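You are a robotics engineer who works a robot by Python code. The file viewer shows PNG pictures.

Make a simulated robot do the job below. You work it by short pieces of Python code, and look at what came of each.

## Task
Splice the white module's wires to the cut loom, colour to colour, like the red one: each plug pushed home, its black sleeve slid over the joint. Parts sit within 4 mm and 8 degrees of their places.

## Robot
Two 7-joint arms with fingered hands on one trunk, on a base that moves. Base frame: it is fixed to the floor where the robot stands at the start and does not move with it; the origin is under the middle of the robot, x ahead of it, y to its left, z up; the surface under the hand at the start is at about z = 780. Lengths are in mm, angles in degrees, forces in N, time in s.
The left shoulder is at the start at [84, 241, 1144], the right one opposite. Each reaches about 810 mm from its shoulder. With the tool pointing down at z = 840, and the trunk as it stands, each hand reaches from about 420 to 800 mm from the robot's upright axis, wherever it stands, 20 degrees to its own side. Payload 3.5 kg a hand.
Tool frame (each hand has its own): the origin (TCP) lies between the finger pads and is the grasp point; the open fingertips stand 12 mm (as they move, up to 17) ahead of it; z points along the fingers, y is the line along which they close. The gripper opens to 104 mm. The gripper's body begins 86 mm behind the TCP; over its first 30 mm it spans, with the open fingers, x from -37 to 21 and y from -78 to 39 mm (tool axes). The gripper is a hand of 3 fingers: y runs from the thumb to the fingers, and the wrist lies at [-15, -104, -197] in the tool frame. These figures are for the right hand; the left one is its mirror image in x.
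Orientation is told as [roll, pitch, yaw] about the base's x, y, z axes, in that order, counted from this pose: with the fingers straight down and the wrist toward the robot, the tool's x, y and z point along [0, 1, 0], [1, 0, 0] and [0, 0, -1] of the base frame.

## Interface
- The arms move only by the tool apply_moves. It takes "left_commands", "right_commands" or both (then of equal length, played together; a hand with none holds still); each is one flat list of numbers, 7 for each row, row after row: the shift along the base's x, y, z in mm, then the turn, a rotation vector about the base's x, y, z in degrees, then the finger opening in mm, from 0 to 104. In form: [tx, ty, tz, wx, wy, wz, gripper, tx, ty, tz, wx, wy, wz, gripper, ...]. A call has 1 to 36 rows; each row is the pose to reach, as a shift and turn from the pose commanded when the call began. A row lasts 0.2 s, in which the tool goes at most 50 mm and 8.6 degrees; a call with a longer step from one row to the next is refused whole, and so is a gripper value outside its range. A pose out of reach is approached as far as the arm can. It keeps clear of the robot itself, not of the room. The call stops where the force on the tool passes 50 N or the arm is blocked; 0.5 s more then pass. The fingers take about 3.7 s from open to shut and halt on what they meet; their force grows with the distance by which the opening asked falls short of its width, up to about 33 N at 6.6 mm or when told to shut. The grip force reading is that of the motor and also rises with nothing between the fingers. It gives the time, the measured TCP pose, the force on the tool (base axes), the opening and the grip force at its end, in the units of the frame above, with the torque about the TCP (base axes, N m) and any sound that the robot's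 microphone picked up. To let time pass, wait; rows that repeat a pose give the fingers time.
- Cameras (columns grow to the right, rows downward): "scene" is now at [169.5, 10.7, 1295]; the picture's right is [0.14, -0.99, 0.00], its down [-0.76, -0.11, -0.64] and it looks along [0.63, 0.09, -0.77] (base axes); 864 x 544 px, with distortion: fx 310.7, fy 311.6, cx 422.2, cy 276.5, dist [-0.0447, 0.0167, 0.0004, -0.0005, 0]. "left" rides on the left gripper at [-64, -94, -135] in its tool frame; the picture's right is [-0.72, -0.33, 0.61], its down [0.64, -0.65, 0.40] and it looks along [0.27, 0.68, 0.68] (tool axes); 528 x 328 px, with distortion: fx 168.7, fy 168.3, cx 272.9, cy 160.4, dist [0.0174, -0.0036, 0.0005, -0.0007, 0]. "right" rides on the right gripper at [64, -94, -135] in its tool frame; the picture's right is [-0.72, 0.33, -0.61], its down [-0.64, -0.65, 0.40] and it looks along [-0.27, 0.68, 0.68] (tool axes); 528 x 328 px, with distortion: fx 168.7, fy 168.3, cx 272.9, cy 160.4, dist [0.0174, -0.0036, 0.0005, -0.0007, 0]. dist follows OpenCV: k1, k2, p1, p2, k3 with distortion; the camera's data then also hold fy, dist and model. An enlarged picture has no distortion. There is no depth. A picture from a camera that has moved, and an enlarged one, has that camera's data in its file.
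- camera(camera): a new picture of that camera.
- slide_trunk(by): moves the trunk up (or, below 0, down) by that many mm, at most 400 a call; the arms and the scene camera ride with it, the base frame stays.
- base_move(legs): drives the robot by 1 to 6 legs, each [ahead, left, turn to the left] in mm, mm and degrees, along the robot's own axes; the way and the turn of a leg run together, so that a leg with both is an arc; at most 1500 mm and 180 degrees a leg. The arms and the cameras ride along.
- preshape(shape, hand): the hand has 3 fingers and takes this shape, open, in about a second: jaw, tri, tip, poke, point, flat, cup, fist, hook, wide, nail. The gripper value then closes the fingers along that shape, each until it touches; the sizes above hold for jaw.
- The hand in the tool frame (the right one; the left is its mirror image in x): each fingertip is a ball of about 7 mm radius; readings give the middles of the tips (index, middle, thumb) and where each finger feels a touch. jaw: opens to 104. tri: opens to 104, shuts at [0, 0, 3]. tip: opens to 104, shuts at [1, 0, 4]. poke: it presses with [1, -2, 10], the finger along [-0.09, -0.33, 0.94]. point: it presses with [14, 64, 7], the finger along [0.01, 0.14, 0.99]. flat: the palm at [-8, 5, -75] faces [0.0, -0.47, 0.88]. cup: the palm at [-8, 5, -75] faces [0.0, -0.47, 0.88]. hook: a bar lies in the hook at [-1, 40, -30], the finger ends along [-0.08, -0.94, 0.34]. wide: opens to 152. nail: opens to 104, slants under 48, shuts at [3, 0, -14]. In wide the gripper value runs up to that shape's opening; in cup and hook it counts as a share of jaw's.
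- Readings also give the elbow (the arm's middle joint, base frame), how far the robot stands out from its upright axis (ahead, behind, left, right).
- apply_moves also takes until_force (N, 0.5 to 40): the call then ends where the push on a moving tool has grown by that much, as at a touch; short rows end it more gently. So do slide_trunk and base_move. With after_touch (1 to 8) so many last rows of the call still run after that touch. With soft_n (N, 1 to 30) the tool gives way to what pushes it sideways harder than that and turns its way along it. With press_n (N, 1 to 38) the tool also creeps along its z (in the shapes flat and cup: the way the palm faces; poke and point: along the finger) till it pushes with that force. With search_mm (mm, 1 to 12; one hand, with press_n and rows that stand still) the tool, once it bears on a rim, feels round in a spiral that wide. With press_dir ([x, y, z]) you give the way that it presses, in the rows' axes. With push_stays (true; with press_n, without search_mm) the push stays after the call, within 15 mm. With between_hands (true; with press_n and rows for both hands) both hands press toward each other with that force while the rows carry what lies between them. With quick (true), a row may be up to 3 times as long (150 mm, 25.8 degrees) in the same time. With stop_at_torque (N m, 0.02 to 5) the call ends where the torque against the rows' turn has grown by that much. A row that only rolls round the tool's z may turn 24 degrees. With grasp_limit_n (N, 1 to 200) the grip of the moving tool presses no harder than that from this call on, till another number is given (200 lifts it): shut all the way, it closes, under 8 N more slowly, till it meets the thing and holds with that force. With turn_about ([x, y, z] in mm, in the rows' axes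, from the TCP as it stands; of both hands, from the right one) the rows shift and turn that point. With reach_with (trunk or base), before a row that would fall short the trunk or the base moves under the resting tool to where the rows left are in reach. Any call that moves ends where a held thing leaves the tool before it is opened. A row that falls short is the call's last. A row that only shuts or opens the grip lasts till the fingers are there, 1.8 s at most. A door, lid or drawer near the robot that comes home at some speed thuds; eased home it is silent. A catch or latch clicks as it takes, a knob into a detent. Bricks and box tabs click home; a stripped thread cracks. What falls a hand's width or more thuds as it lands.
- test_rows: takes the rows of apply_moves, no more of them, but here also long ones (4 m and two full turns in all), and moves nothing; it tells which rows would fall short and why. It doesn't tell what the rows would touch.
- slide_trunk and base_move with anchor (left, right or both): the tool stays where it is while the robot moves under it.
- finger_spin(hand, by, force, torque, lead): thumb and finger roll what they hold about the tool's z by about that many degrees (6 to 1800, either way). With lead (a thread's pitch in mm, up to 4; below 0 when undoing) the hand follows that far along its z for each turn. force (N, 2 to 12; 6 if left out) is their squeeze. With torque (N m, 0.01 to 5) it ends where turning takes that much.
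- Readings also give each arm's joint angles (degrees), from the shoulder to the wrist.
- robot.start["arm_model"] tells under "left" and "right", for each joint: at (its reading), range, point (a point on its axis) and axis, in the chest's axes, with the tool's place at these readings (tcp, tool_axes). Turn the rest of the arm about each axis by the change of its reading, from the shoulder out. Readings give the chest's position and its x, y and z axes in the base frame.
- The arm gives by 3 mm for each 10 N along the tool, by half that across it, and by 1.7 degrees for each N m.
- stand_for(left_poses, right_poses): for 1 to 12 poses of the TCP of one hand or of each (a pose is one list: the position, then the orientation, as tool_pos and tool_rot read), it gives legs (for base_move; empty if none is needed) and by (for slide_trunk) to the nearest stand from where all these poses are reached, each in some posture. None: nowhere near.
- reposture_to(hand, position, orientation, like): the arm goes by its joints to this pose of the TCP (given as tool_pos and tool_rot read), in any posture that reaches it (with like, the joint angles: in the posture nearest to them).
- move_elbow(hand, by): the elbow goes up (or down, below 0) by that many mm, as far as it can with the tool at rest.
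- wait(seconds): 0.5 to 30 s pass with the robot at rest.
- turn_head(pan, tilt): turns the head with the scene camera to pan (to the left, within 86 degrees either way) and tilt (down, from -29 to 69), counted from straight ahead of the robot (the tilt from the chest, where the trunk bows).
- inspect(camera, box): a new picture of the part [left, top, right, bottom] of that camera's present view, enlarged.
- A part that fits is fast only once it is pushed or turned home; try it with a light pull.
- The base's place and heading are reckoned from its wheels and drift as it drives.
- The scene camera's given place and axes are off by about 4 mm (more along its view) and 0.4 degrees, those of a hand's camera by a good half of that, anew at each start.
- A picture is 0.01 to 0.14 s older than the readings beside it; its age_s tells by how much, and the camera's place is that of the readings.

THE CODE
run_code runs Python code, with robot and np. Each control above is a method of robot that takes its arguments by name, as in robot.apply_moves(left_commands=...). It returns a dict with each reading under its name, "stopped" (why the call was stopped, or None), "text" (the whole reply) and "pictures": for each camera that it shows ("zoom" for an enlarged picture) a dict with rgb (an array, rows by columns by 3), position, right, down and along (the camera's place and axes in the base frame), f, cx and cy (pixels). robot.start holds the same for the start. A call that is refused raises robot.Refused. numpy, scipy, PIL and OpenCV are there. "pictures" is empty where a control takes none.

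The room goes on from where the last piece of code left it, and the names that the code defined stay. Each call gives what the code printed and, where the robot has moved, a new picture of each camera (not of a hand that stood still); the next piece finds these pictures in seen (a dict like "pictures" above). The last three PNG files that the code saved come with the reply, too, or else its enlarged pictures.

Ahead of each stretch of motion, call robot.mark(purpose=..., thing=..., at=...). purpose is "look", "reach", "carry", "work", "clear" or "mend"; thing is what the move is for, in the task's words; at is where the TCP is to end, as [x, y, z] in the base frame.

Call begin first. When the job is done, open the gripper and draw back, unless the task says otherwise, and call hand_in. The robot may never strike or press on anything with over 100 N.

Request:
begin()

```text
The code runs in /workdir/runs/start0.
time: 0.0
left_tool_pos: [408.7, 261.8, 1131.0]
left_tool_rot: [0.0, 0.0, 0.0]
left_contact_force: [-0.5, -0.6, 0.1]
left_moment: [-0.02, -0.01, 0.03]
left_width: 103.6
left_finger_force: 0.0
left_shape: jaw
left_fingertips: [[-6.3, 57.8, 2.4], [11.0, 58.8, 4.4], [0.5, -59.1, 2.0]]
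left_joint angles: [94.4, 58.2, -36.3, 132.0, 83.7, -115.2, 62.2]
left_elbow: [256.2, 488.4, 1152.1]
right_tool_pos: [521.2, -137.7, 1031.0]
right_tool_rot: [0.1, 0.0, 0.0]
right_contact_force: [0.1, -0.5, -0.3]
right_moment: [0.03, 0.02, -0.01]
right_width: 103.6
right_finger_force: 0.1
right_shape: jaw
right_fingertips: [[6.6, 57.9, 2.8], [-11.4, 59.4, 4.5], [-0.1, -58.8, 1.5]]
right_joint angles: [76.1, 26.7, -43.2, 116.6, 43.0, -115.2, 55.7]
right_elbow: [347.9, -357.0, 1049.2]
trunk travel left (down, up): [-242.0, 512.0]
robot x, y, heading: [1.6, 1.2, -0.1]
stands out: [598.0, 240.0, 562.0, 431.0]
chest position: [65.4, 0.4, 1147.4]
chest axes: [[0.9839, 0.0, -0.1786], [0.0, 1.0, 0.0], [0.1786, 0.0, 0.9839]]
head pan, tilt: [7.9, 50.5]
at 0 s; pictures: scene, right, left
```

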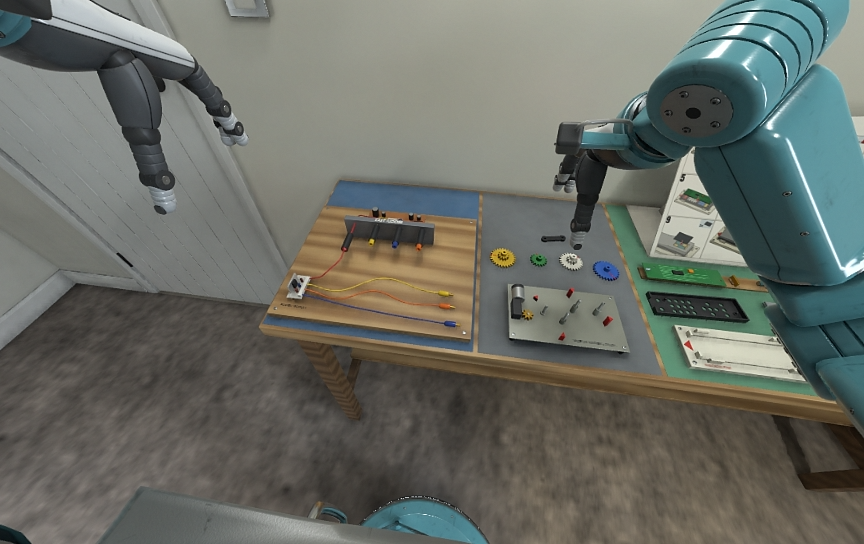

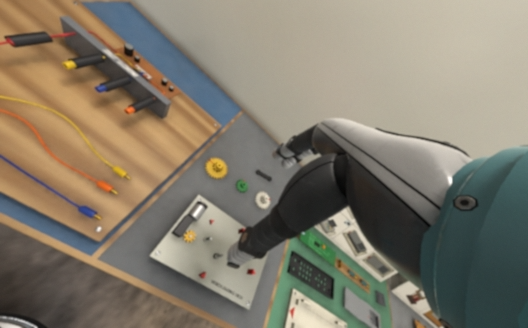

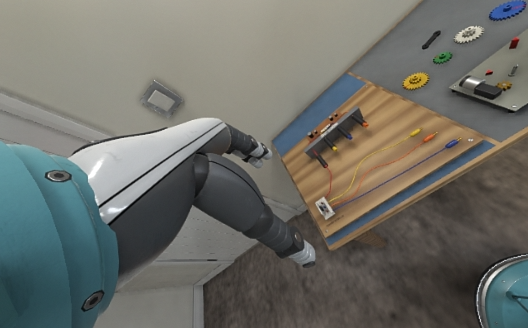

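```python
from PIL import Image
import cv2
print(robot.start.keys())
for k,v in robot.start['pictures'].items():
    print(k,{a:b for a,b in v.items() if a!='rgb'})
r1=robot.inspect(camera='scene',box=[260,180,490,350])
r2=robot.inspect(camera='scene',box=[330,195,450,275])
r3=robot.inspect(camera='scene',box=[400,270,490,340])
for r in (r1,r2,r3):
    z=r['pictures']['zoom']; print(z['rgb'].shape,{a:b for a,b in z.items() if a!='rgb'})
print(robot.start['arm_model'])
```

```text
dict_keys(['stopped', 'text', 'time', 'left_tool_pos', 'left_tool_rot', 'left_contact_force', 'left_moment', 'left_width', 'left_finger_force', 'left_shape', 'left_fingertips', 'left_joint angles', 'left_elbow', 'right_tool_pos', 'right_tool_rot', 'right_contact_force', 'right_moment', 'right_width', 'right_finger_force', 'right_shape', 'right_fingertips', 'right_joint angles', 'right_elbow', 'trunk travel left (down, up)', 'robot x, y, heading', 'stands out', 'chest position', 'chest axes', 'head pan, tilt', 'pictures', 'arm_model'])
scene {'position': array([ 169.5,   10.7, 1295. ]), 'right': array([ 0.1381, -0.9904,  0.    ]), 'down': array([-0.7644, -0.1066, -0.6359]), 'along': array([ 0.6298,  0.0878, -0.7718]), 'f': 310.7, 'cx': 422.2, 'cy': 276.5, 'fy': 311.6, 'dist': array([-0.0447,  0.0167,  0.0004, -0.0005,  0.    ]), 'model': 'radial', 'age_s': 0.046}
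right {'position': array([ 427.3,  -75.4, 1167. ]), 'right': array([ 0.3274, -0.7184,  0.6138]), 'down': array([-0.6525, -0.6417, -0.4031]), 'along': array([ 0.6834, -0.2685, -0.6789]), 'f': 168.7, 'cx': 272.9, 'cy': 160.4, 'fy': 168.3, 'dist': array([ 0.0174, -0.0036,  0.0005, -0.0007,  0.    ]), 'model': 'radial', 'age_s': 0.017}
left {'position': array([ 315.1,  196.2, 1266.6]), 'right': array([-0.3257, -0.7198, -0.613 ]), 'down': array([-0.6535,  0.64  , -0.4043]), 'along': array([ 0.6833,  0.2689, -0.6788]), 'f': 168.7, 'cx': 272.9, 'cy': 160.4, 'fy': 168.3, 'dist': array([ 0.0174, -0.0036,  0.0005, -0.0007,  0.    ]), 'model': 'radial', 'age_s': 0.027}
(544, 864, 3) {'position': array([ 169.5,   10.7, 1295. ]), 'right': array([ 0.1381, -0.9904,  0.    ]), 'down': array([-0.7644, -0.1066, -0.6359]), 'along': array([ 0.6298,  0.0878, -0.7718]), 'f': 983.7, 'cx': 584.2, 'cy': 309.1, 'age_s': 0.046}
(544, 864, 3) {'position': array([ 169.5,   10.7, 1295. ]), 'right': array([ 0.1381, -0.9904,  0.    ]), 'down': array([-0.7644, -0.1066, -0.6359]), 'along': array([ 0.6298,  0.0878, -0.7718]), 'f': 2104.4, 'cx': 651.4, 'cy': 554.1, 'age_s': 0.046}
(544, 864, 3) {'position': array([ 169.5,   10.7, 1295. ]), 'right': array([ 0.1381, -0.9904,  0.    ]), 'down': array([-0.7644, -0.1066, -0.6359]), 'along': array([ 0.6298,  0.0878, -0.7718]), 'f': 2413.0, 'cx': 253.7, 'cy': 50.2, 'age_s': 0.046}
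{'left': {'at': [94.43, 58.2, -36.29, 132.03, 83.72, -115.17, 62.22], 'range': [[-66.0, 170.0], [-23.0, 147.0], [-147.0, 147.0], [2.0, 144.0], [-164.0, 164.0], [-115.0, 115.0], [-172.0, 172.0]], 'point': [[20.0, 173.5, 0.0], [20.0, 240.5, 0.0], [67.5, 317.4, 3.7], [191.1, 487.9, 36.5], [208.5, 428.7, 106.9], [203.6, 277.1, 220.2], [244.0, 277.1, 182.9]], 'axis': [[0.0, -1.0, 0.0], [-0.0772, 0.0, 0.997], [-0.5254, -0.8499, -0.0407], [0.7287, -0.4248, -0.5371], [0.0255, 0.8007, -0.5986], [-0.6005, -0.4664, -0.6495], [-0.7342, -0.0002, 0.6789]], 'slides': [False, False, False, False, False, False, False], 'tcp': [341.5, 262.0, 44.7], 'tool_axes': [[-0.0004, 1.0, -0.0002], [0.9841, 0.0005, 0.1778], [0.1778, -0.0001, -0.9841]]}, 'right': {'at': [76.14, 26.65, -43.19, 116.6, 42.95, -115.17, 55.67], 'range': [[-66.0, 170.0], [-23.0, 147.0], [-147.0, 147.0], [2.0, 144.0], [-164.0, 164.0], [-115.0, 115.0], [-172.0, 172.0]], 'point': [[20.0, -173.5, 0.0], [20.0, -240.5, 0.0], [98.5, -281.1, -19.4], [295.3, -358.2, -46.3], [326.7, -295.3, 15.4], [333.2, -153.7, 140.9], [373.6, -153.7, 103.6]], 'axis': [[0.0, -1.0, 0.0], [-0.2395, 0.0, -0.9709], [0.8677, -0.4486, -0.2141], [-0.1536, -0.6517, 0.7428], [0.0341, 0.7478, 0.6631], [0.5605, -0.5637, 0.6068], [0.7344, -0.0003, -0.6787]], 'slides': [False, False, False, False, False, False, False], 'tcp': [471.1, -138.7, -34.6], 'tool_axes': [[0.0, 1.0, -0.0005], [0.984, 0.0001, 0.1781], [0.1781, -0.0005, -0.984]]}}
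at 0 s; pictures: 002_zoom.png, 003_zoom.png, 004_zoom.png
```

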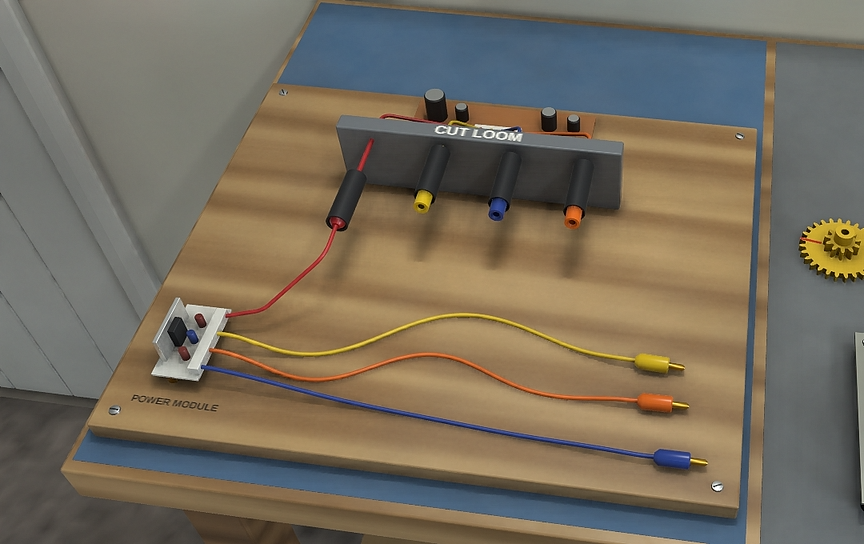

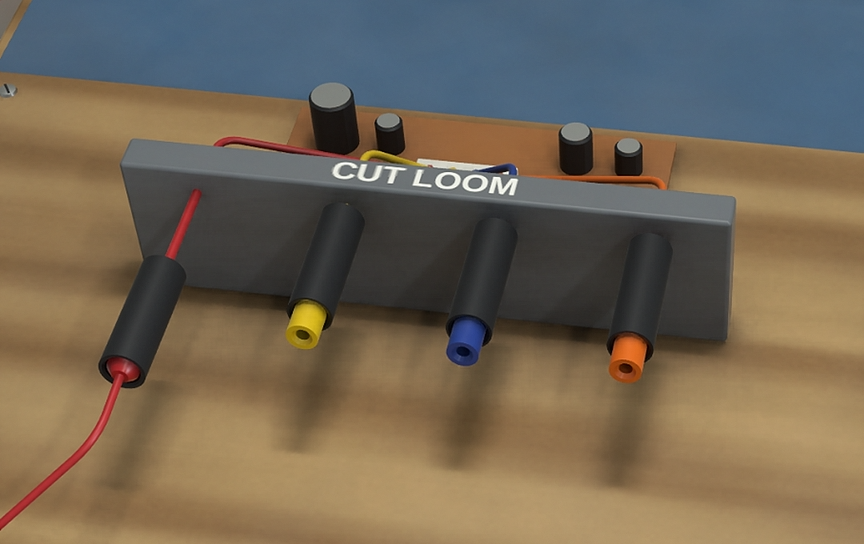

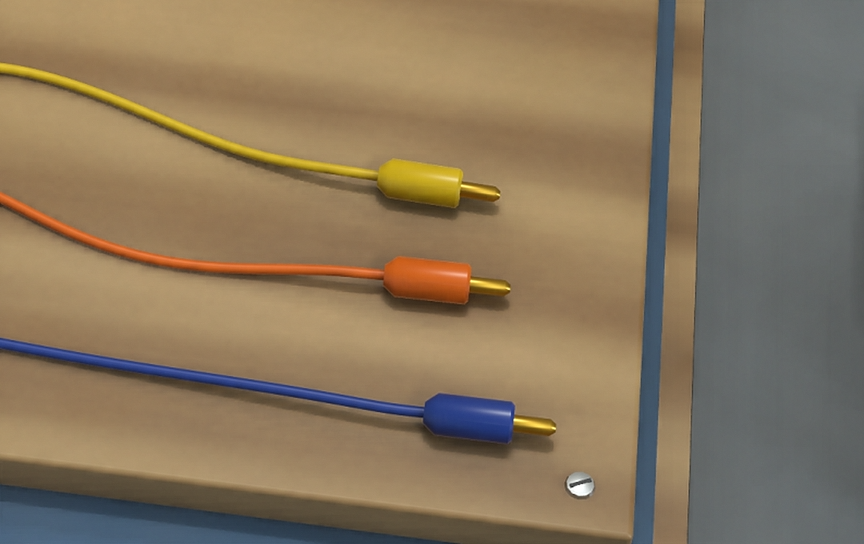

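```python
Z={}
def insp(name,cam,box):
    r=robot.inspect(camera=cam,box=list(box)); Z[name]=r['pictures']['zoom']; return Z[name]
Z['s_all']=r1['pictures']['zoom'];Z['s_loom']=r2['pictures']['zoom'];Z['s_plugs']=r3['pictures']['zoom']
for n,c,b in [('r_loom','right',[0,10,180,122]),('r_plugs','right',[40,150,170,240]),('l_all','left',[290,80,490,230])]:
    z=insp(n,c,b); print(z['rgb'].shape,{a:b for a,b in z.items() if a!='rgb'})
```

```text
(328, 528, 3) {'position': array([ 427.3,  -75.4, 1167. ]), 'right': array([ 0.3274, -0.7184,  0.6138]), 'down': array([-0.6525, -0.6417, -0.4031]), 'along': array([ 0.6834, -0.2685, -0.6789]), 'f': 499.7, 'cx': 795.1, 'cy': 440.3, 'age_s': 0.017}
(328, 528, 3) {'position': array([ 427.3,  -75.4, 1167. ]), 'right': array([ 0.3274, -0.7184,  0.6138]), 'down': array([-0.6525, -0.6417, -0.4031]), 'along': array([ 0.6834, -0.2685, -0.6789]), 'f': 620.2, 'cx': 869.7, 'cy': 38.0, 'age_s': 0.017}
(328, 528, 3) {'position': array([ 315.1,  196.2, 1266.6]), 'right': array([-0.3257, -0.7198, -0.613 ]), 'down': array([-0.6535,  0.64  , -0.4043]), 'along': array([ 0.6833,  0.2689, -0.6788]), 'f': 369.7, 'cx': 11.1, 'cy': 176.0, 'age_s': 0.027}
at 0 s; pictures: 005_zoom.png, 006_zoom.png, 007_zoom.png
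```

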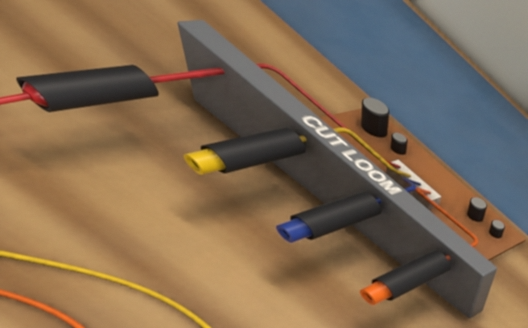

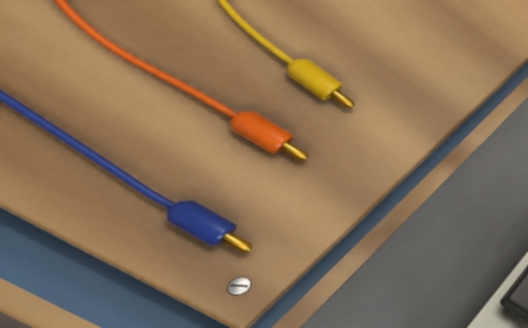

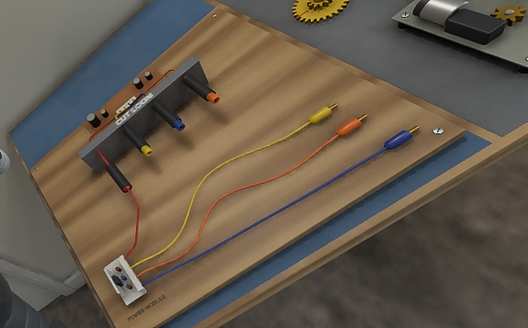

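```python
def ray(p,u,v):
    if 'dist' in p and p.get('dist') is not None:
        K=np.array([[p['f'],0,p['cx']],[0,p.get('fy',p['f']),p['cy']],[0,0,1]])
        x,y=cv2.undistortPoints(np.array([[[u,v]]],float),K,np.array(p['dist'],float))[0,0]
    else:
        x=(u-p['cx'])/p['f']; y=(v-p['cy'])/p['f']
    d=np.array(p['along'])+x*np.array(p['right'])+y*np.array(p['down'])
    return np.array(p['position'],float), d/np.linalg.norm(d)
def proj(p,X):
    d=np.array(X,float)-p['position']
    x=d@p['right']/(d@p['along']); y=d@p['down']/(d@p['along'])
    if 'dist' in p and p.get('dist') is not None:
        k1,k2,p1,p2,k3=p['dist']; r2=x*x+y*y; s=1+k1*r2+k2*r2*r2+k3*r2**3
        x,y=x*s+2*p1*x*y+p2*(r2+2*x*x), y*s+p1*(r2+2*y*y)+2*p2*x*y
        return np.array([p['f']*x+p['cx'],p.get('fy',p['f'])*y+p['cy']])
    return np.array([p['f']*x+p['cx'],p['f']*y+p['cy']])
def tri(obs):
    A=np.zeros((3,3));b=np.zeros(3);R=[]
    for p,u,v in obs:
        if isinstance(p,str): p=Z[p]
        o,d=ray(p,u,v); M=np.eye(3)-np.outer(d,d); A+=M;b+=M@o;R.append((o,M))
    X=np.linalg.solve(A,b)
    return X,[round(float(np.linalg.norm(M@(X-o))),2) for o,M in R]
def onz(p,u,v,z):
    if isinstance(p,str): p=Z[p]
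    o,d=ray(p,u,v); return o+d*(z-o[2])/d[2]
np.set_printoptions(precision=2,suppress=True)
insp('l_loom','left',[298,100,382,172]); insp('l_plugs','left',[400,110,488,165]);insp('r_sock','right',[55,50,155,120]);
```

```text
at 0 s; pictures: 008_zoom.png, 009_zoom.png, 010_zoom.png
```

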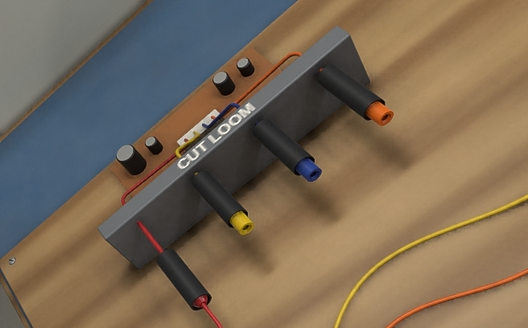

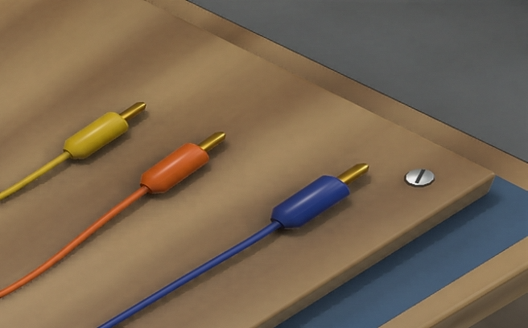

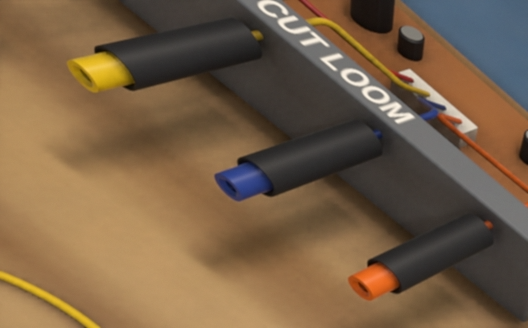

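```python
pts={
'screw':[('s_plugs',580,485),('l_plugs',419.5,177),('r_plugs',239,286)],
'sockY':[('s_loom',303,335),('l_loom',246,227.5),('r_sock',85,76)],
'sockB':[('s_loom',463.5,352),('l_loom',314,173.5),('r_sock',230,187)],
'sockO':[('s_loom',626,369),('l_loom',385.5,117.5),('r_sock',361,287.5)],
'tipY':[('s_plugs',501,194.5),('l_plugs',146,104),('r_plugs',353,106)],
'tipO':[('s_plugs',511,288.5),('l_plugs',225.5,134),('r_plugs',307,157.5)],
'tipB':[('s_plugs',557,428),('l_plugs',369,166),('r_plugs',251,249.5)],
'backY':[('s_plugs',378,175.5),('l_plugs',67,155),('r_plugs',290,63)],
'backO':[('s_plugs',385,274.5),('l_plugs',144,189),('r_plugs',232,115)],
'backB':[('s_plugs',424,412),('l_plugs',277,224),('r_plugs',170,206)],
'wallTL_front':[('s_loom',122,163),('l_loom',106,241),('r_loom',178,22)],
'wallTR_front':[('s_loom',735,225),('l_loom',350,37),('r_loom',482,277)],
'wallBR_front':[('s_loom',727,341),('l_loom',371,78),('r_loom',471,316)],
'red_wall':[('s_loom',197,191),('l_loom',139,222),('r_loom',223,71)],
'red_back':[('s_loom',121,376),('l_loom',204,305),('r_loom',28,96)],
}
P={}
for k,o in pts.items():
    X,e=tri(o);P[k]=X;print(k,X,e, '| LR',tri(o[1:])[0],'| SL',tri(o[:2])[0],'| SR',tri(o[::2])[0])
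for c in 'YOB':
    d=P['tip'+c]-P['back'+c];print(c,d,np.linalg.norm(d),np.degrees(np.arctan2(d[1],d[0])))
```

```text
screw [449.28 -24.78 807.25] [1.18, 1.25, 0.14] | LR [449.08 -24.78 805.28] | SL [449.03 -24.55 807.81] | SR [449.19 -25.16 809.53]
sockY [600.62 176.89 850.08] [1.47, 1.1, 0.52] | LR [600.71 177.65 848.7 ] | SL [601.37 177.03 849.57] | SR [599.02 174.98 852.86]
sockB [600.12 127.72 850.34] [1.29, 0.96, 0.47] | LR [600.22 128.23 849.05] | SL [600.6  127.78 850.12] | SR [598.64 126.3  852.93]
sockO [599.67  79.02 850.33] [1.43, 1.15, 0.38] | LR [599.82  79.5  848.88] | SL [600.23  79.01 849.94] | SR [597.83  77.68 853.58]
tipY [524.55  -0.71 812.14] [1.44, 1.65, 0.23] | LR [524.62  -0.55 810.03] | SL [523.97  -0.49 812.91] | SR [524.04  -1.28 814.99]
tipO [497.4   -5.17 811.81] [1.38, 1.71, 0.38] | LR [497.37  -5.05 809.71] | SL [496.6   -4.89 812.9 ] | SR [497.32  -5.64 814.18]
tipB [460.27 -18.34 812.  ] [1.47, 1.83, 0.4] | LR [460.08 -18.33 809.56] | SL [459.42 -17.93 813.4 ] | SR [460.46 -18.77 814.34]
backY [525.99  30.25 812.14] [1.68, 1.39, 0.5] | LR [526.01  30.68 809.99] | SL [526.67  30.19 811.47] | SR [524.46  29.06 816.39]
backO [496.82  25.98 812.72] [1.77, 1.38, 0.45] | LR [496.68  26.71 811.19] | SL [498.13  25.42 810.52] | SR [495.53  24.8  816.93]
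backB [460.3   12.7  812.34] [1.5, 1.37, 0.15] | LR [460.08  13.13 810.53] | SL [460.68  12.51 811.64] | SR [459.83  11.88 815.52]
wallTL_front [659.29 249.49 858.11] [2.2, 2.14, 0.12] | LR [659.59 250.77 856.14] | SL [658.99 249.41 858.5 ] | SR [657.54 246.81 861.34]
wallTR_front [658.3   54.66 856.86] [2.64, 1.95, 0.75] | LR [658.63  55.63 854.77] | SL [661.1   54.14 854.43] | SR [652.32  52.09 864.42]
wallBR_front [657.56  54.32 810.53] [0.51, 0.54, 0.86] | LR [657.42  54.56 810.91] | SL [657.87  54.03 809.59] | SR [657.79  54.3  810.67]
red_wall [658.56 225.31 850.62] [1.48, 1.23, 0.42] | LR [658.77 225.91 849.16] | SL [657.37 225.08 852.12] | SR [657.77 224.07 852.32]
red_back [576.09 225.65 850.39] [1.63, 1.49, 0.23] | LR [576.14 226.65 848.81] | SL [576.11 225.67 850.55] | SR [575.09 223.59 852.94]
Y [ -1.44 -30.95  -0.  ] 30.98649724341968 -92.66361376667007
O [  0.58 -31.15  -0.91] 31.166696666602522 -88.93426650711756
B [ -0.04 -31.04  -0.35] 31.042770584790734 -90.06639143321583
at 0 s; pictures: none, as the robot has not moved
```

```python
poses=[[526,20,816,0,0,-3],[497,16,816,0,0,1],[460,2,816,0,0,0],[460,2,880,0,0,0],[570,177,853,0,0,90],[635,177,853,0,0,90],[635,177,890,0,0,90],[570,79,853,0,0,90],[635,79,853,0,0,90]]
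r=robot.stand_for(right_poses=poses);print(r['text'])
cur=np.array(robot.start['right_tool_pos'])
for p in poses:
    row=list(np.array(p[:3])-cur)+[0,0,p[5],30]
    print(p,robot.test_rows(right_commands=[float(x) for x in row])['text'])
insp('r_tips','right',[210,130,330,280]);insp('l_tips','left',[235,130,335,280]);insp('s_tips','scene',[130,90,270,225]);
```

```text
legs: [[225.0, 150.0, 0.0], [0.0, 0.0, 15.0]]
by: 200.0
[526, 20, 816, 0, 0, -3] every row is in reach
right fingertips at the last pose, as now bent (base frame): [[585.0, 22.0, 812.0], [585.0, 5.0, 811.0], [467.0, 22.0, 813.0]]
[497, 16, 816, 0, 0, 1] every row is in reach
right fingertips at the last pose, as now bent (base frame): [[555.0, 22.0, 812.0], [557.0, 5.0, 811.0], [438.0, 14.0, 813.0]]
[460, 2, 816, 0, 0, 0] every row is in reach
right fingertips at the last pose, as now bent (base frame): [[518.0, 7.0, 812.0], [519.0, -10.0, 811.0], [401.0, 1.0, 813.0]]
[460, 2, 880, 0, 0, 0] every row is in reach
right fingertips at the last pose, as now bent (base frame): [[518.0, 7.0, 876.0], [519.0, -10.0, 875.0], [401.0, 1.0, 877.0]]
[570, 177, 853, 0, 0, 90] right hand would fall short: row 1 (row 1: joint 2 at its end (1 is at the shoulder); short by 15.0 mm and 4.0 degrees; the last pose is in reach with the trunk moved by -50.0 mm; with reach_with the robot looks for a place from which the rows are in reach)
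right fingertips at the last pose, as now bent (base frame): [[564.0, 234.0, 849.0], [581.0, 235.0, 848.0], [570.0, 117.0, 850.0]]
[635, 177, 853, 0, 0, 90] right hand would fall short: row 1 (row 1: the arm is stretched; short by 65.0 mm and 15.0 degrees; no clear posture reaches the last pose from here; it does with the base 100.0 mm ahead and 0.0 to the left and the trunk moved by -150.0; with reach_with the robot looks for a place from which the rows are in reach)
right fingertips at the last pose, as now bent (base frame): [[629.0, 234.0, 849.0], [646.0, 235.0, 848.0], [635.0, 117.0, 850.0]]
[635, 177, 890, 0, 0, 90] right hand would fall short: row 1 (row 1: the arm is stretched; short by 59.0 mm and 14.0 degrees; no clear posture reaches the last pose from here; it does with the base 100.0 mm ahead and 0.0 to the left and the trunk moved by -150.0; with reach_with the robot looks for a place from which the rows are in reach)
right fingertips at the last pose, as now bent (base frame): [[629.0, 234.0, 886.0], [646.0, 235.0, 885.0], [635.0, 117.0, 887.0]]
[570, 79, 853, 0, 0, 90] every row is in reach
right fingertips at the last pose, as now bent (base frame): [[564.0, 136.0, 849.0], [581.0, 137.0, 848.0], [570.0, 19.0, 850.0]]
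[635, 79, 853, 0, 0, 90] right hand would fall short: row 1 (row 1: the arm is stretched; short by 25.0 mm and 7.0 degrees; the last pose is in reach with the trunk moved by -200.0 mm; with reach_with the robot looks for a place from which the rows are in reach)
right fingertips at the last pose, as now bent (base frame): [[629.0, 136.0, 849.0], [646.0, 137.0, 848.0], [635.0, 19.0, 850.0]]
at 0 s; pictures: scene, 021_zoom.png, 022_zoom.png, 023_zoom.png
```

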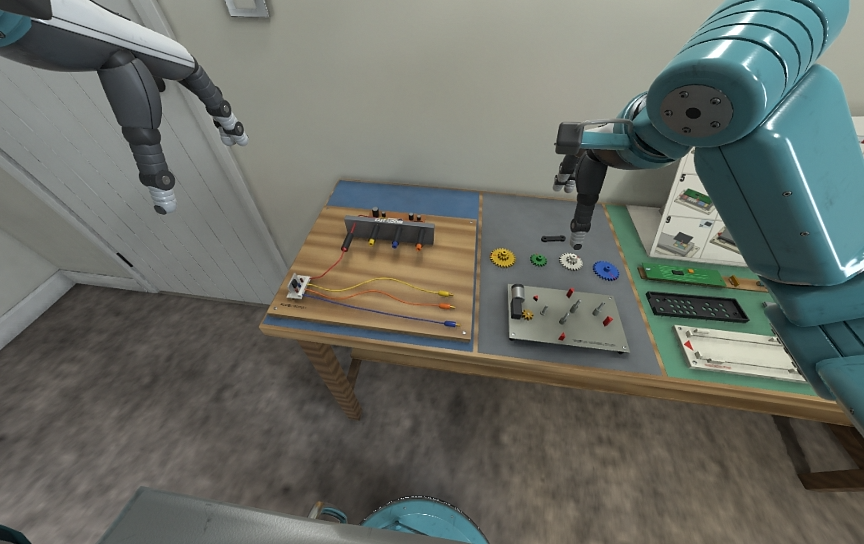

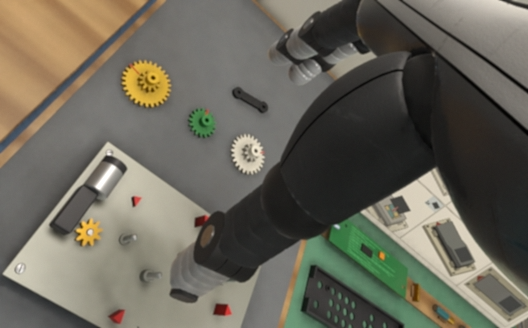

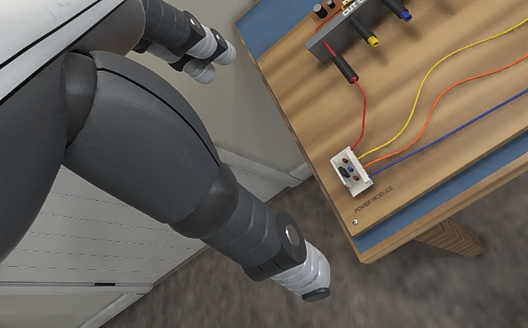

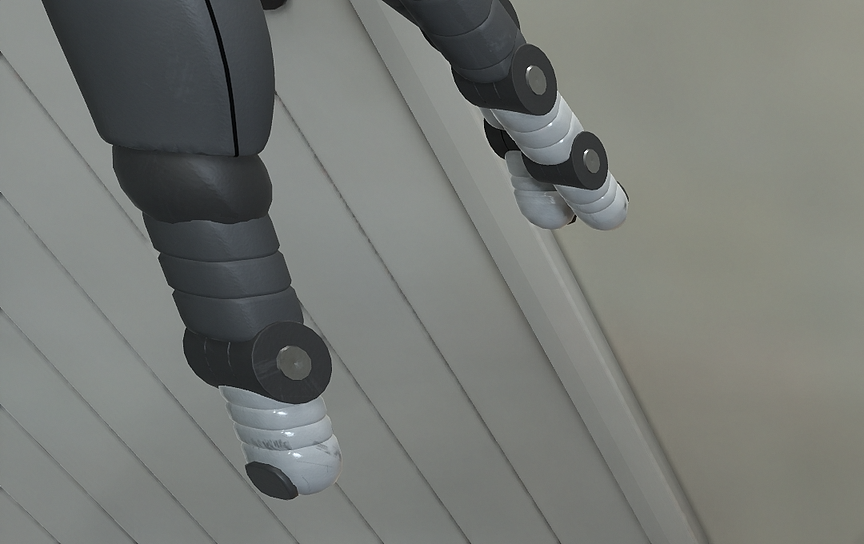

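```python
from scipy.spatial.transform import Rotation as Ro
from scipy.optimize import least_squares
AM=robot.start['arm_model']
R0=np.array([[0,1,0],[1,0,0],[0,0,-1.]]).T
def Rtool(rpy): return Ro.from_euler('xyz',rpy,degrees=True).as_matrix()@R0
def fk(hand,q):
    m=AM[hand];R=np.eye(3);t=np.zeros(3);pts=[]
    for i in range(7):
        a=np.array(m['axis'][i]);p=np.array(m['point'][i])
        pts.append(R@p+t)
        Ri=Ro.from_rotvec(a/np.linalg.norm(a)*np.radians(q[i]-m['at'][i])).as_matrix()
        t=t+R@(p-Ri@p);R=R@Ri
    return R@np.array(m['tcp'])+t,R@np.array(m['tool_axes']).T,pts
C0=np.array(robot.start['chest position']);CA=np.array(robot.start['chest axes']).T
p,R,_=fk('right',AM['right']['at']);print(C0+CA@p,CA@R)
def ik(hand,pos,rpy,C,A,q0):
    rg=np.array(AM[hand]['range']);pt=A.T@(np.array(pos)-C);Rt=A.T@Rtool(rpy)
    mid=rg.mean(1);h=(rg[:,1]-rg[:,0])/2
    def f(q):
        p,R,_=fk(hand,q)
        return np.r_[p-pt,200*Ro.from_matrix(R@Rt.T).as_rotvec(),1.0*((q-mid)/h)**4]
    s=least_squares(f,np.clip(q0,rg[:,0]+.1,rg[:,1]-.1),bounds=(rg[:,0],rg[:,1]))
    return s.x,np.linalg.norm(s.fun[:6])
for sh in [(80,150,0),(80,220,0),(100,180,0),(60,250,0)]:
    print(sh);q=np.array(AM['right']['at'])
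    for p in poses:
        q,e=ik('right',p[:3],p[3:],C0+np.array(sh),CA,q);print('  ',p,q.round(0),round(e,2),(C0+sh+CA@fk('right',q)[2][3]).round(0))
S=robot.start['pictures']['scene']
print('table corner',onz(S,260,326,790),onz(S,660,378,790),onz(S,339,179,790),'leg foot',onz(S,356,420,0),'base front',onz(S,425,498,250),onz(S,425,498,300),'corner',onz(S,75,284,0),onz(S,0,345,0),onz(S,265,308,0))
print('module',tri([('s_all',203,367),('l_all',144,284)]),tri([('s_all',219,334),('l_all',134,266)]))
```

```text
[ 522.74 -138.3  1029.22] [[-0.  1. -0.]
 [ 1.  0. -0.]
 [-0. -0. -1.]]
(80, 150, 0)
   [526, 20, 816, 0, 0, -3] [ 80.  41. -97. 129.  28. -87.  96.] 0.0 [ 395. -265. 1054.]
   [497, 16, 816, 0, 0, 1] [ 76.  44. -96. 135.  25. -88.  94.] 0.01 [ 381. -279. 1045.]
   [460, 2, 816, 0, 0, 0] [ 74.  47. -98. 142.  20. -93.  97.] 0.01 [ 365. -292. 1038.]
   [460, 2, 880, 0, 0, 0] [  92.   45. -100.  144.   41.  -94.  101.] 14.69 [ 397. -282. 1107.]
   [570, 177, 853, 0, 0, 90] [ 77.  20. -75.  87.  85. -62. -30.] 0.0 [ 438. -165. 1035.]
   [635, 177, 853, 0, 0, 90] [ 80.  12. -73.  65.  92. -65. -45.] 0.0 [ 451. -124. 1048.]
   [635, 177, 890, 0, 0, 90] [ 84.  12. -73.  67.  94. -67. -42.] 0.0 [ 456. -128. 1069.]
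   [570, 79, 853, 0, 0, 90] [ 74.  35. -71.  95.  91. -65. -39.] 0.0 [ 406. -240. 1038.]
   [635, 79, 853, 0, 0, 90] [ 78.  26. -70.  74.  96. -69. -51.] 0.0 [ 430. -198. 1044.]
(80, 220, 0)
   [526, 20, 816, 0, 0, -3] [ 69.  56. -85. 132.  26. -81.  84.] 0.0 [ 332. -253. 1045.]
   [497, 16, 816, 0, 0, 1] [ 63.  60. -82. 138.  23. -80.  81.] 0.01 [ 309. -266. 1041.]
   [460, 2, 816, 0, 0, 0] [ 37.  61. -58. 144.  18. -85.  72.] 3.48 [ 254. -272. 1000.]
   [460, 2, 880, 0, 0, 0] [ 57.  61. -60. 144.  40. -91.  72.] 25.61 [ 296. -273. 1041.]
   [570, 177, 853, 0, 0, 90] [ 75.  31. -72.  93.  89. -64. -36.] 0.0 [ 416. -150. 1036.]
   [635, 177, 853, 0, 0, 90] [ 78.  22. -70.  72.  94. -68. -49.] 0.0 [ 437. -109. 1044.]
   [635, 177, 890, 0, 0, 90] [ 83.  23. -71.  74.  97. -69. -46.] 0.0 [ 442. -114. 1065.]
   [570, 79, 853, 0, 0, 90] [ 72.  44. -68.  96.  97. -67. -47.] 0.0 [ 377. -212. 1043.]
   [635, 79, 853, 0, 0, 90] [ 77.  35. -68.  76. 100. -71. -58.] 0.0 [ 410. -170. 1048.]
(100, 180, 0)
   [526, 20, 816, 0, 0, -3] [ 75.  48. -94. 134.  25. -87.  93.] 0.01 [ 386. -265. 1047.]
   [497, 16, 816, 0, 0, 1] [ 70.  52. -92. 140.  21. -88.  90.] 0.01 [ 366. -278. 1037.]
   [460, 2, 816, 0, 0, 0] [ 32.  47. -56. 144.  12. -97.  68.] 13.47 [ 283. -265.  944.]
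   [460, 2, 880, 0, 0, 0] [ 78.  51. -83. 144.  42. -97.  88.] 35.52 [ 382. -277. 1065.]
   [570, 177, 853, 0, 0, 90] [ 76.  26. -75.  96.  85. -62. -28.] 0.0 [ 445. -169. 1033.]
   [635, 177, 853, 0, 0, 90] [ 78.  19. -72.  76.  91. -65. -42.] 0.0 [ 460. -133. 1041.]
   [635, 177, 890, 0, 0, 90] [ 83.  20. -73.  78.  94. -67. -39.] 0.0 [ 467. -137. 1063.]
   [570, 79, 853, 0, 0, 90] [ 73.  42. -70. 101.  92. -64. -39.] 0.0 [ 405. -240. 1039.]
   [635, 79, 853, 0, 0, 90] [ 76.  33. -69.  82.  96. -68. -50.] 0.0 [ 433. -202. 1043.]
(60, 250, 0)
   [526, 20, 816, 0, 0, -3] [ 66.  60. -79. 128.  28. -75.  77.] 0.0 [ 293. -236. 1048.]
   [497, 16, 816, 0, 0, 1] [ 60.  64. -75. 134.  27. -73.  74.] 0.01 [ 269. -249. 1047.]
   [460, 2, 816, 0, 0, 0] [ 52.  70. -72. 141.  23. -74.  77.] 0.01 [ 238. -264. 1053.]
   [460, 2, 880, 0, 0, 0] [ 49.  69. -52. 144.  39. -83.  68.] 10.07 [ 241. -263. 1053.]
   [570, 177, 853, 0, 0, 90] [ 75.  33. -71.  89.  93. -66. -42.] 0.0 [ 392. -130. 1039.]
   [635, 177, 853, 0, 0, 90] [ 79.  23. -69.  66.  97. -70. -56.] 0.0 [ 417.  -83. 1048.]
   [635, 177, 890, 0, 0, 90] [ 83.  24. -70.  68.  99. -72. -52.] 0.0 [ 422.  -88. 1069.]
   [570, 79, 853, 0, 0, 90] [ 73.  45. -67.  90. 100. -69. -54.] 0.0 [ 355. -185. 1047.]
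   [635, 79, 853, 0, 0, 90] [ 78.  34. -67.  67. 102. -74. -65.] 0.0 [ 394. -138. 1053.]
table corner [420.38 353.68 790.  ] [ 417.53 -361.39  790.  ] [906.24 354.04 790.  ] leg foot [466.21 315.48   0.  ] base front [235.47  11.79 250.  ] [232.32  11.73 300.  ] corner [ 913.85 2024.3     0.  ] [ 547.76 2048.35    0.  ] [914.32 913.22   0.  ]
module (array([478.76, 281.89, 823.6 ]), [0.26, 0.26]) (array([501.1 , 279.15, 827.83]), [0.04, 0.04])
at 0 s; pictures: none, as the robot has not moved
```

```python
for sh in [(45,170,0),(55,160,0)]:
  for p in poses:
    row=list(np.array(p[:3])-np.array(sh)-cur)+[0,0,p[5],30]
    print(sh,p,robot.test_rows(right_commands=[float(x) for x in row])['text'].split('\n')[0])
```

```text
(45, 170, 0) [526, 20, 816, 0, 0, -3] every row is in reach
(45, 170, 0) [497, 16, 816, 0, 0, 1] every row is in reach
(45, 170, 0) [460, 2, 816, 0, 0, 0] every row is in reach
(45, 170, 0) [460, 2, 880, 0, 0, 0] every row is in reach
(45, 170, 0) [570, 177, 853, 0, 0, 90] every row is in reach
(45, 170, 0) [635, 177, 853, 0, 0, 90] every row is in reach
(45, 170, 0) [635, 177, 890, 0, 0, 90] every row is in reach
(45, 170, 0) [570, 79, 853, 0, 0, 90] every row is in reach
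(45, 170, 0) [635, 79, 853, 0, 0, 90] every row is in reach
(55, 160, 0) [526, 20, 816, 0, 0, -3] every row is in reach
(55, 160, 0) [497, 16, 816, 0, 0, 1] every row is in reach
(55, 160, 0) [460, 2, 816, 0, 0, 0] every row is in reach
(55, 160, 0) [460, 2, 880, 0, 0, 0] every row is in reach
(55, 160, 0) [570, 177, 853, 0, 0, 90] every row is in reach
(55, 160, 0) [635, 177, 853, 0, 0, 90] every row is in reach
(55, 160, 0) [635, 177, 890, 0, 0, 90] every row is in reach
(55, 160, 0) [570, 79, 853, 0, 0, 90] every row is in reach
(55, 160, 0) [635, 79, 853, 0, 0, 90] every row is in reach
at 0 s; pictures: scene
```

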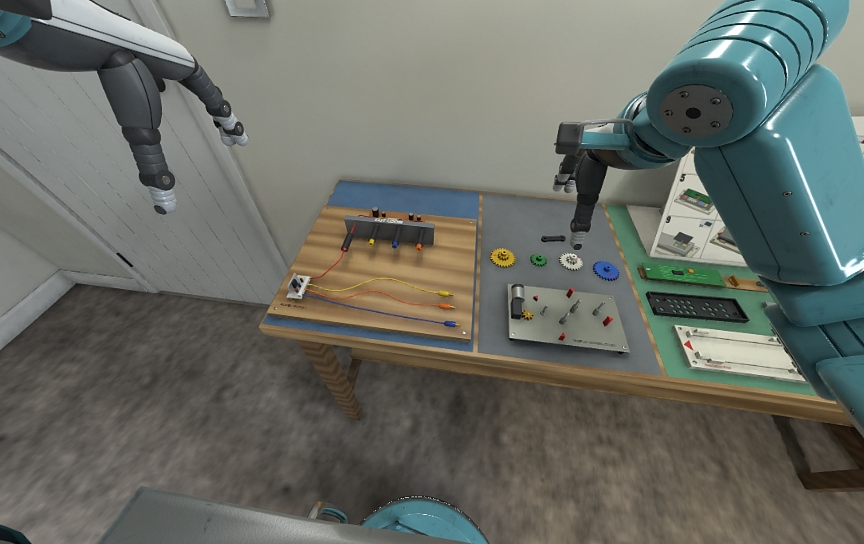

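```python
def show(r,h='right'):
    print('stopped:',r['stopped'],'t',r['time'])
    for k in ['tool_pos','tool_rot','contact_force','moment','width','finger_force','fingertips','joint angles']:
        print('  ',k,r.get(h+'_'+k))
robot.mark(purpose='reach',thing='yellow plug',at=[566,25,1031])
r=robot.base_move(legs=[[45,163,0]]);print(r['text'])
```

```text
time: 1.8
left_tool_pos: [452.0, 425.8, 1130.5]
left_tool_rot: [0.0, 0.1, 0.1]
left_contact_force: [0.0, -0.8, 0.0]
left_moment: [0.0, 0.05, -0.01]
left_width: 103.6
left_finger_force: 0.0
left_shape: jaw
left_fingertips: [[-6.3, 57.8, 2.4], [11.0, 58.8, 4.4], [0.5, -59.1, 2.0]]
left_joint angles: [94.4, 58.2, -36.3, 132.0, 83.7, -115.2, 62.2]
left_elbow: [300.6, 651.4, 1149.9]
right_tool_pos: [565.2, 26.4, 1030.6]
right_tool_rot: [0.1, 0.0, 0.0]
right_contact_force: [-0.2, 0.0, 0.4]
right_moment: [-0.01, 0.03, 0.0]
right_width: 103.6
right_finger_force: 0.0
right_shape: jaw
right_fingertips: [[6.6, 57.9, 2.8], [-11.4, 59.4, 4.5], [-0.1, -58.8, 1.5]]
right_joint angles: [76.1, 26.7, -43.2, 116.6, 43.0, -115.2, 55.7]
right_elbow: [388.8, -190.7, 1048.9]
trunk travel left (down, up): [-242.0, 512.0]
robot x, y, heading: [46.1, 163.8, -0.3]
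stands out: [598.0, 240.0, 563.0, 430.0]
chest position: [109.3, 163.8, 1148.0]
chest axes: [[0.9839, 0.0004, -0.1786], [-0.0005, 1.0, -0.0002], [0.1786, 0.0003, 0.9839]]
head pan, tilt: [7.9, 50.5]
at 2 s; pictures: scene, right, left
```

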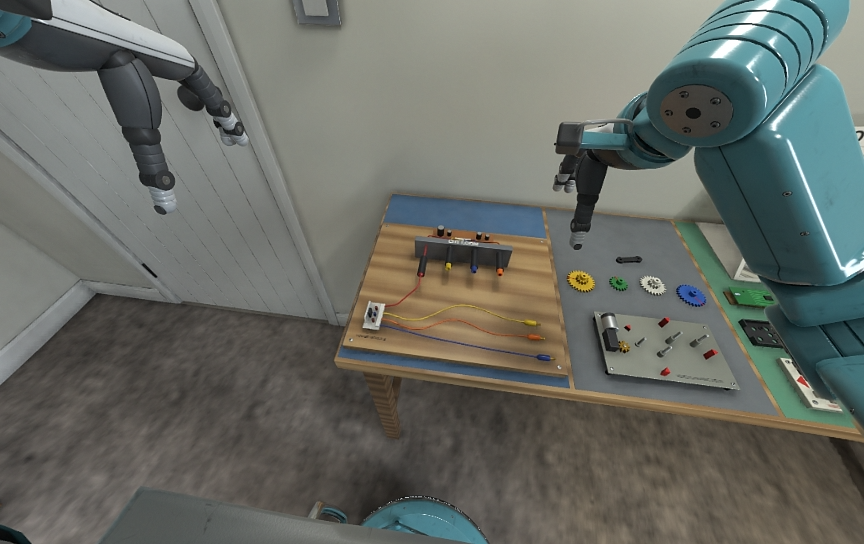

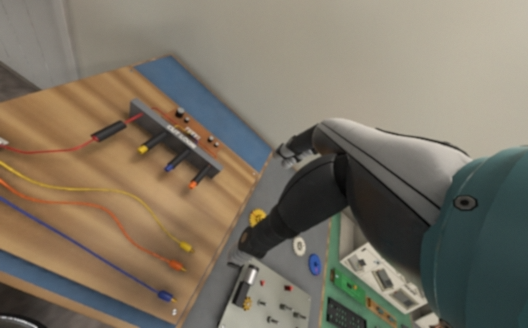

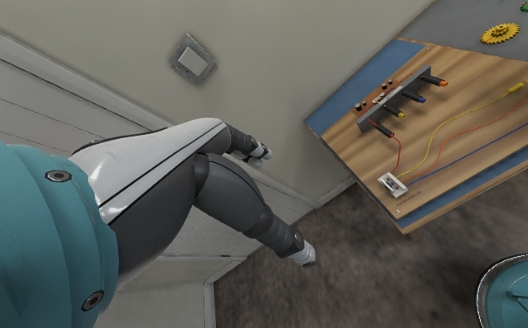

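```python
def look(name,cam,X,w=None,base=None):
    p=(base or seen).get(cam) if base is not False else None
    p=robot.camera(camera=cam)['pictures'][cam]
    H,W=p['rgb'].shape[:2]
    w=w or W/6;h=w*H/W
    u,v=proj(p,X)
    l=min(max(u-w/2,0),W-w);t=min(max(v-h/2,0),H-h)
    return insp(name,cam,[int(round(l)),int(round(t)),int(round(l+w)),int(round(t+h))])
def save(name,fn=None,s=2,marks=()):
    im=Z[name]['rgb'] if isinstance(name,str) else name
    im=cv2.resize(np.ascontiguousarray(im),None,fx=s,fy=s,interpolation=cv2.INTER_CUBIC)
    for X in marks:
        u,v=(proj(Z[name],X)+0.5)*s-0.5;cv2.drawMarker(im,(int(round(u)),int(round(v))),(0,255,0),cv2.MARKER_CROSS,9,1)
    Image.fromarray(im).save(fn or name+'.png')
look('s2_plugs','scene',[495,5,812],w=100);look('s2_loom','scene',[620,150,850],w=120);look('r2_plugs','right',[495,5,812],w=130)
mk=[P[k] for k in P]
save('s2_plugs',s=1,marks=mk);save('s2_loom',s=1,marks=mk);save('r2_plugs',marks=mk)
```

```text
at 2 s; pictures: s2_plugs.png, s2_loom.png, r2_plugs.png
```

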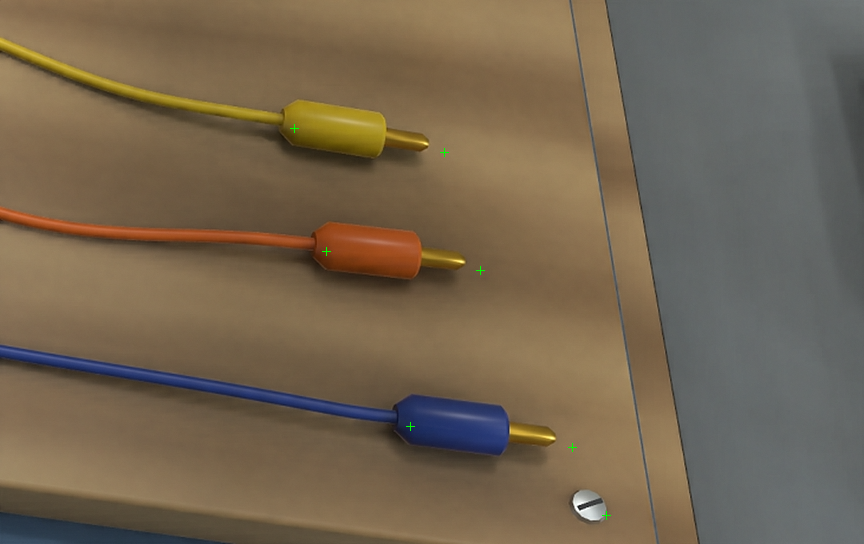

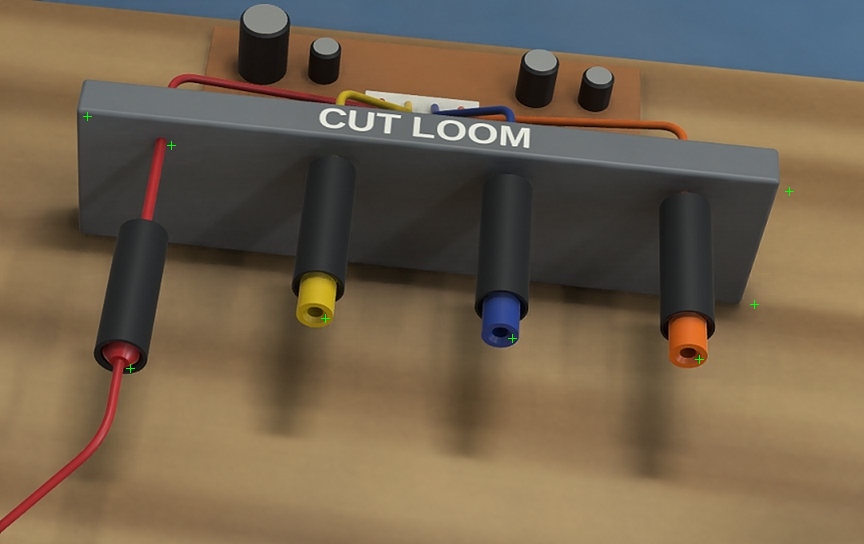

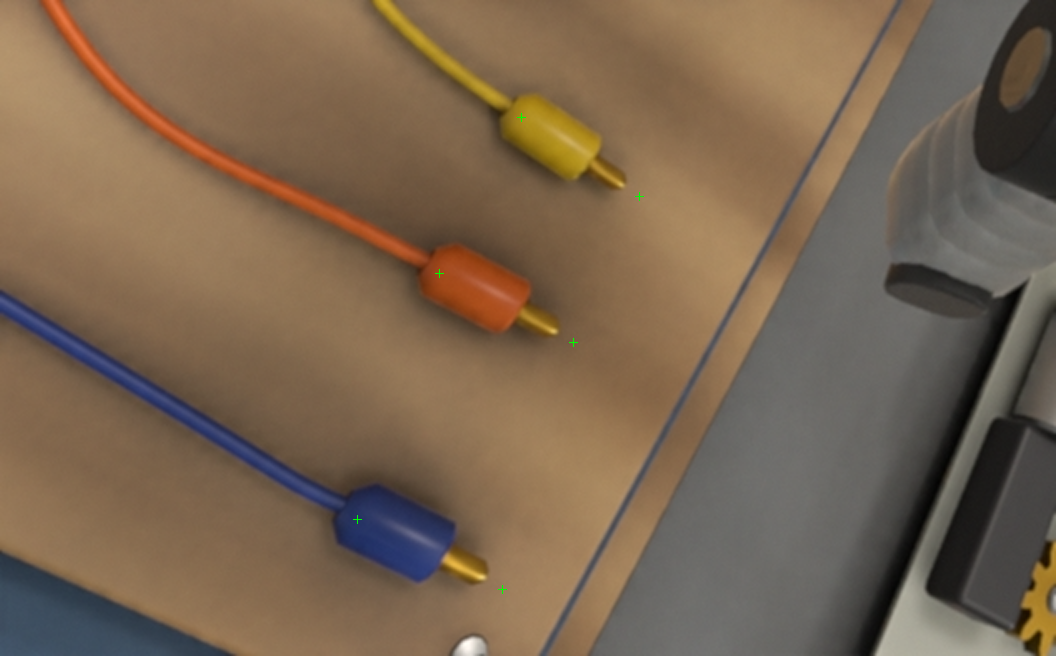

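```python
last=r
def pose(r=None):
    r=r or last
    return np.array(r['right_tool_pos'],float),Rtool(r['right_tool_rot'])
def smooth(n): 
    s=np.arange(1,n+1)/n; return 0.5*s+0.5*(3*s*s-2*s**3)
def rows_to(pos,rpy,g,n,g0=None,via=None):
    p0,R_0=pose(); d=np.array(pos,float)-p0
    w=np.zeros(3) if rpy is None else Ro.from_matrix((rpy if np.ndim(rpy)==2 else Rtool(rpy))@R_0.T).as_rotvec(degrees=True)
    out=[]
    for s in smooth(n):
        t=d*s if via is None else 2*s*(1-s)*(np.array(via)-p0)+s*s*d
        out+=list(t)+list(w*s)+[g if g0 is None else g0+(g-g0)*s]
    return [float(x) for x in out]
def do(rows,**kw):
    global last
    last=robot.apply_moves(right_commands=[float(x) for x in np.ravel(rows)],**kw);show(last);return last
robot.mark(purpose='reach',thing='yellow plug',at=[528,22,818])
last=robot.preshape(shape='tri',hand='right');show(last)
do(rows_to([529,22,845],[0,0,-2.5],22,14));print(last['text'])
```

```text
stopped: None t 2.7
   tool_pos [565.3, 26.7, 1030.6]
   tool_rot [0.1, 0.0, 0.0]
   contact_force [0.5, 0.5, -0.5]
   moment [0.01, -0.02, -0.01]
   width 102.2
   finger_force 0.0
   fingertips [[8.2, 57.7, 3.4], [-8.9, 59.1, 4.8], [-0.1, -58.8, 1.5]]
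   joint angles [76.1, 26.7, -43.2, 116.6, 43.0, -115.2, 55.7]
stopped: None t 5.9
   tool_pos [530.2, 20.7, 844.9]
   tool_rot [-0.2, 0.0, -2.7]
   contact_force [0.1, 0.1, -0.6]
   moment [-0.01, 0.02, -0.03]
   width 21.5
   finger_force 0.1
   fingertips [[8.9, 17.8, 3.7], [-8.6, 18.3, 4.1], [0.4, -19.2, 3.0]]
   joint angles [59.8, 39.1, -65.6, 123.5, 26.2, -93.1, 71.6]
time: 5.9
left_tool_pos: [452.1, 426.1, 1130.6]
left_tool_rot: [0.0, 0.1, 0.1]
left_contact_force: [-0.2, 0.5, -0.8]
left_moment: [0.0, -0.01, -0.02]
left_width: 103.6
left_finger_force: 0.1
left_shape: jaw
left_fingertips: [[-6.3, 57.8, 2.4], [11.0, 58.8, 4.4], [0.5, -59.1, 2.0]]
left_joint angles: [94.4, 58.2, -36.3, 132.0, 83.7, -115.2, 62.2]
left_elbow: [300.6, 651.4, 1149.9]
right_tool_pos: [530.2, 20.7, 844.9]
right_tool_rot: [-0.2, 0.0, -2.7]
right_contact_force: [0.1, 0.1, -0.6]
right_moment: [-0.01, 0.02, -0.03]
right_width: 21.5
right_finger_force: 0.1
right_shape: tri
right_fingertips: [[8.9, 17.8, 3.7], [-8.6, 18.3, 4.1], [0.4, -19.2, 3.0]]
right_joint angles: [59.8, 39.1, -65.6, 123.5, 26.2, -93.1, 71.6]
right_elbow: [325.9, -244.9, 991.2]
right joints allow a turn about the tool's z of: [90.0, -230.0]
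trunk travel left (down, up): [-242.0, 512.0]
robot x, y, heading: [39.0, 163.1, -0.1]
stands out: [541.0, 240.0, 563.0, 481.0]
chest position: [109.5, 164.2, 1148.1]
chest axes: [[0.9839, 0.0004, -0.1785], [-0.0004, 1.0, -0.0001], [0.1785, 0.0001, 0.9839]]
head pan, tilt: [7.9, 50.5]
at 6 s; pictures: scene, right
```

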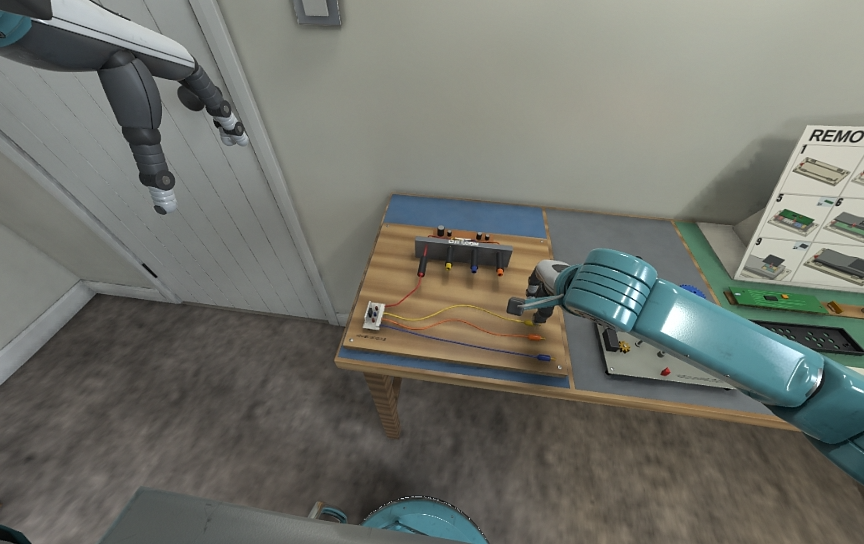

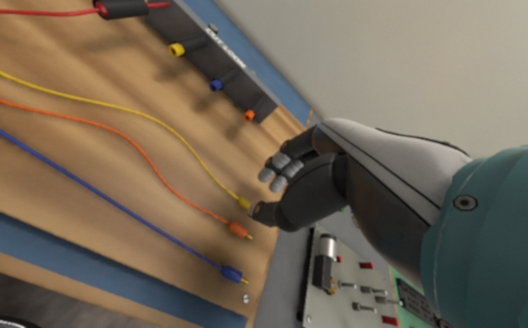

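```python
def tips(r=None):
    r=r or last;p,R=pose(r);return [p+R@np.array(t) for t in r['right_fingertips']]
insp('r3_plugs','right',[190,150,340,243]);insp('r3_sock','right',[150,38,290,125]);insp('r3_blue','right',[190,215,340,308])
save('r3_plugs',marks=tips());save('r3_sock');save('r3_blue')
```

```text
at 6 s; pictures: r3_plugs.png, r3_sock.png, r3_blue.png
```

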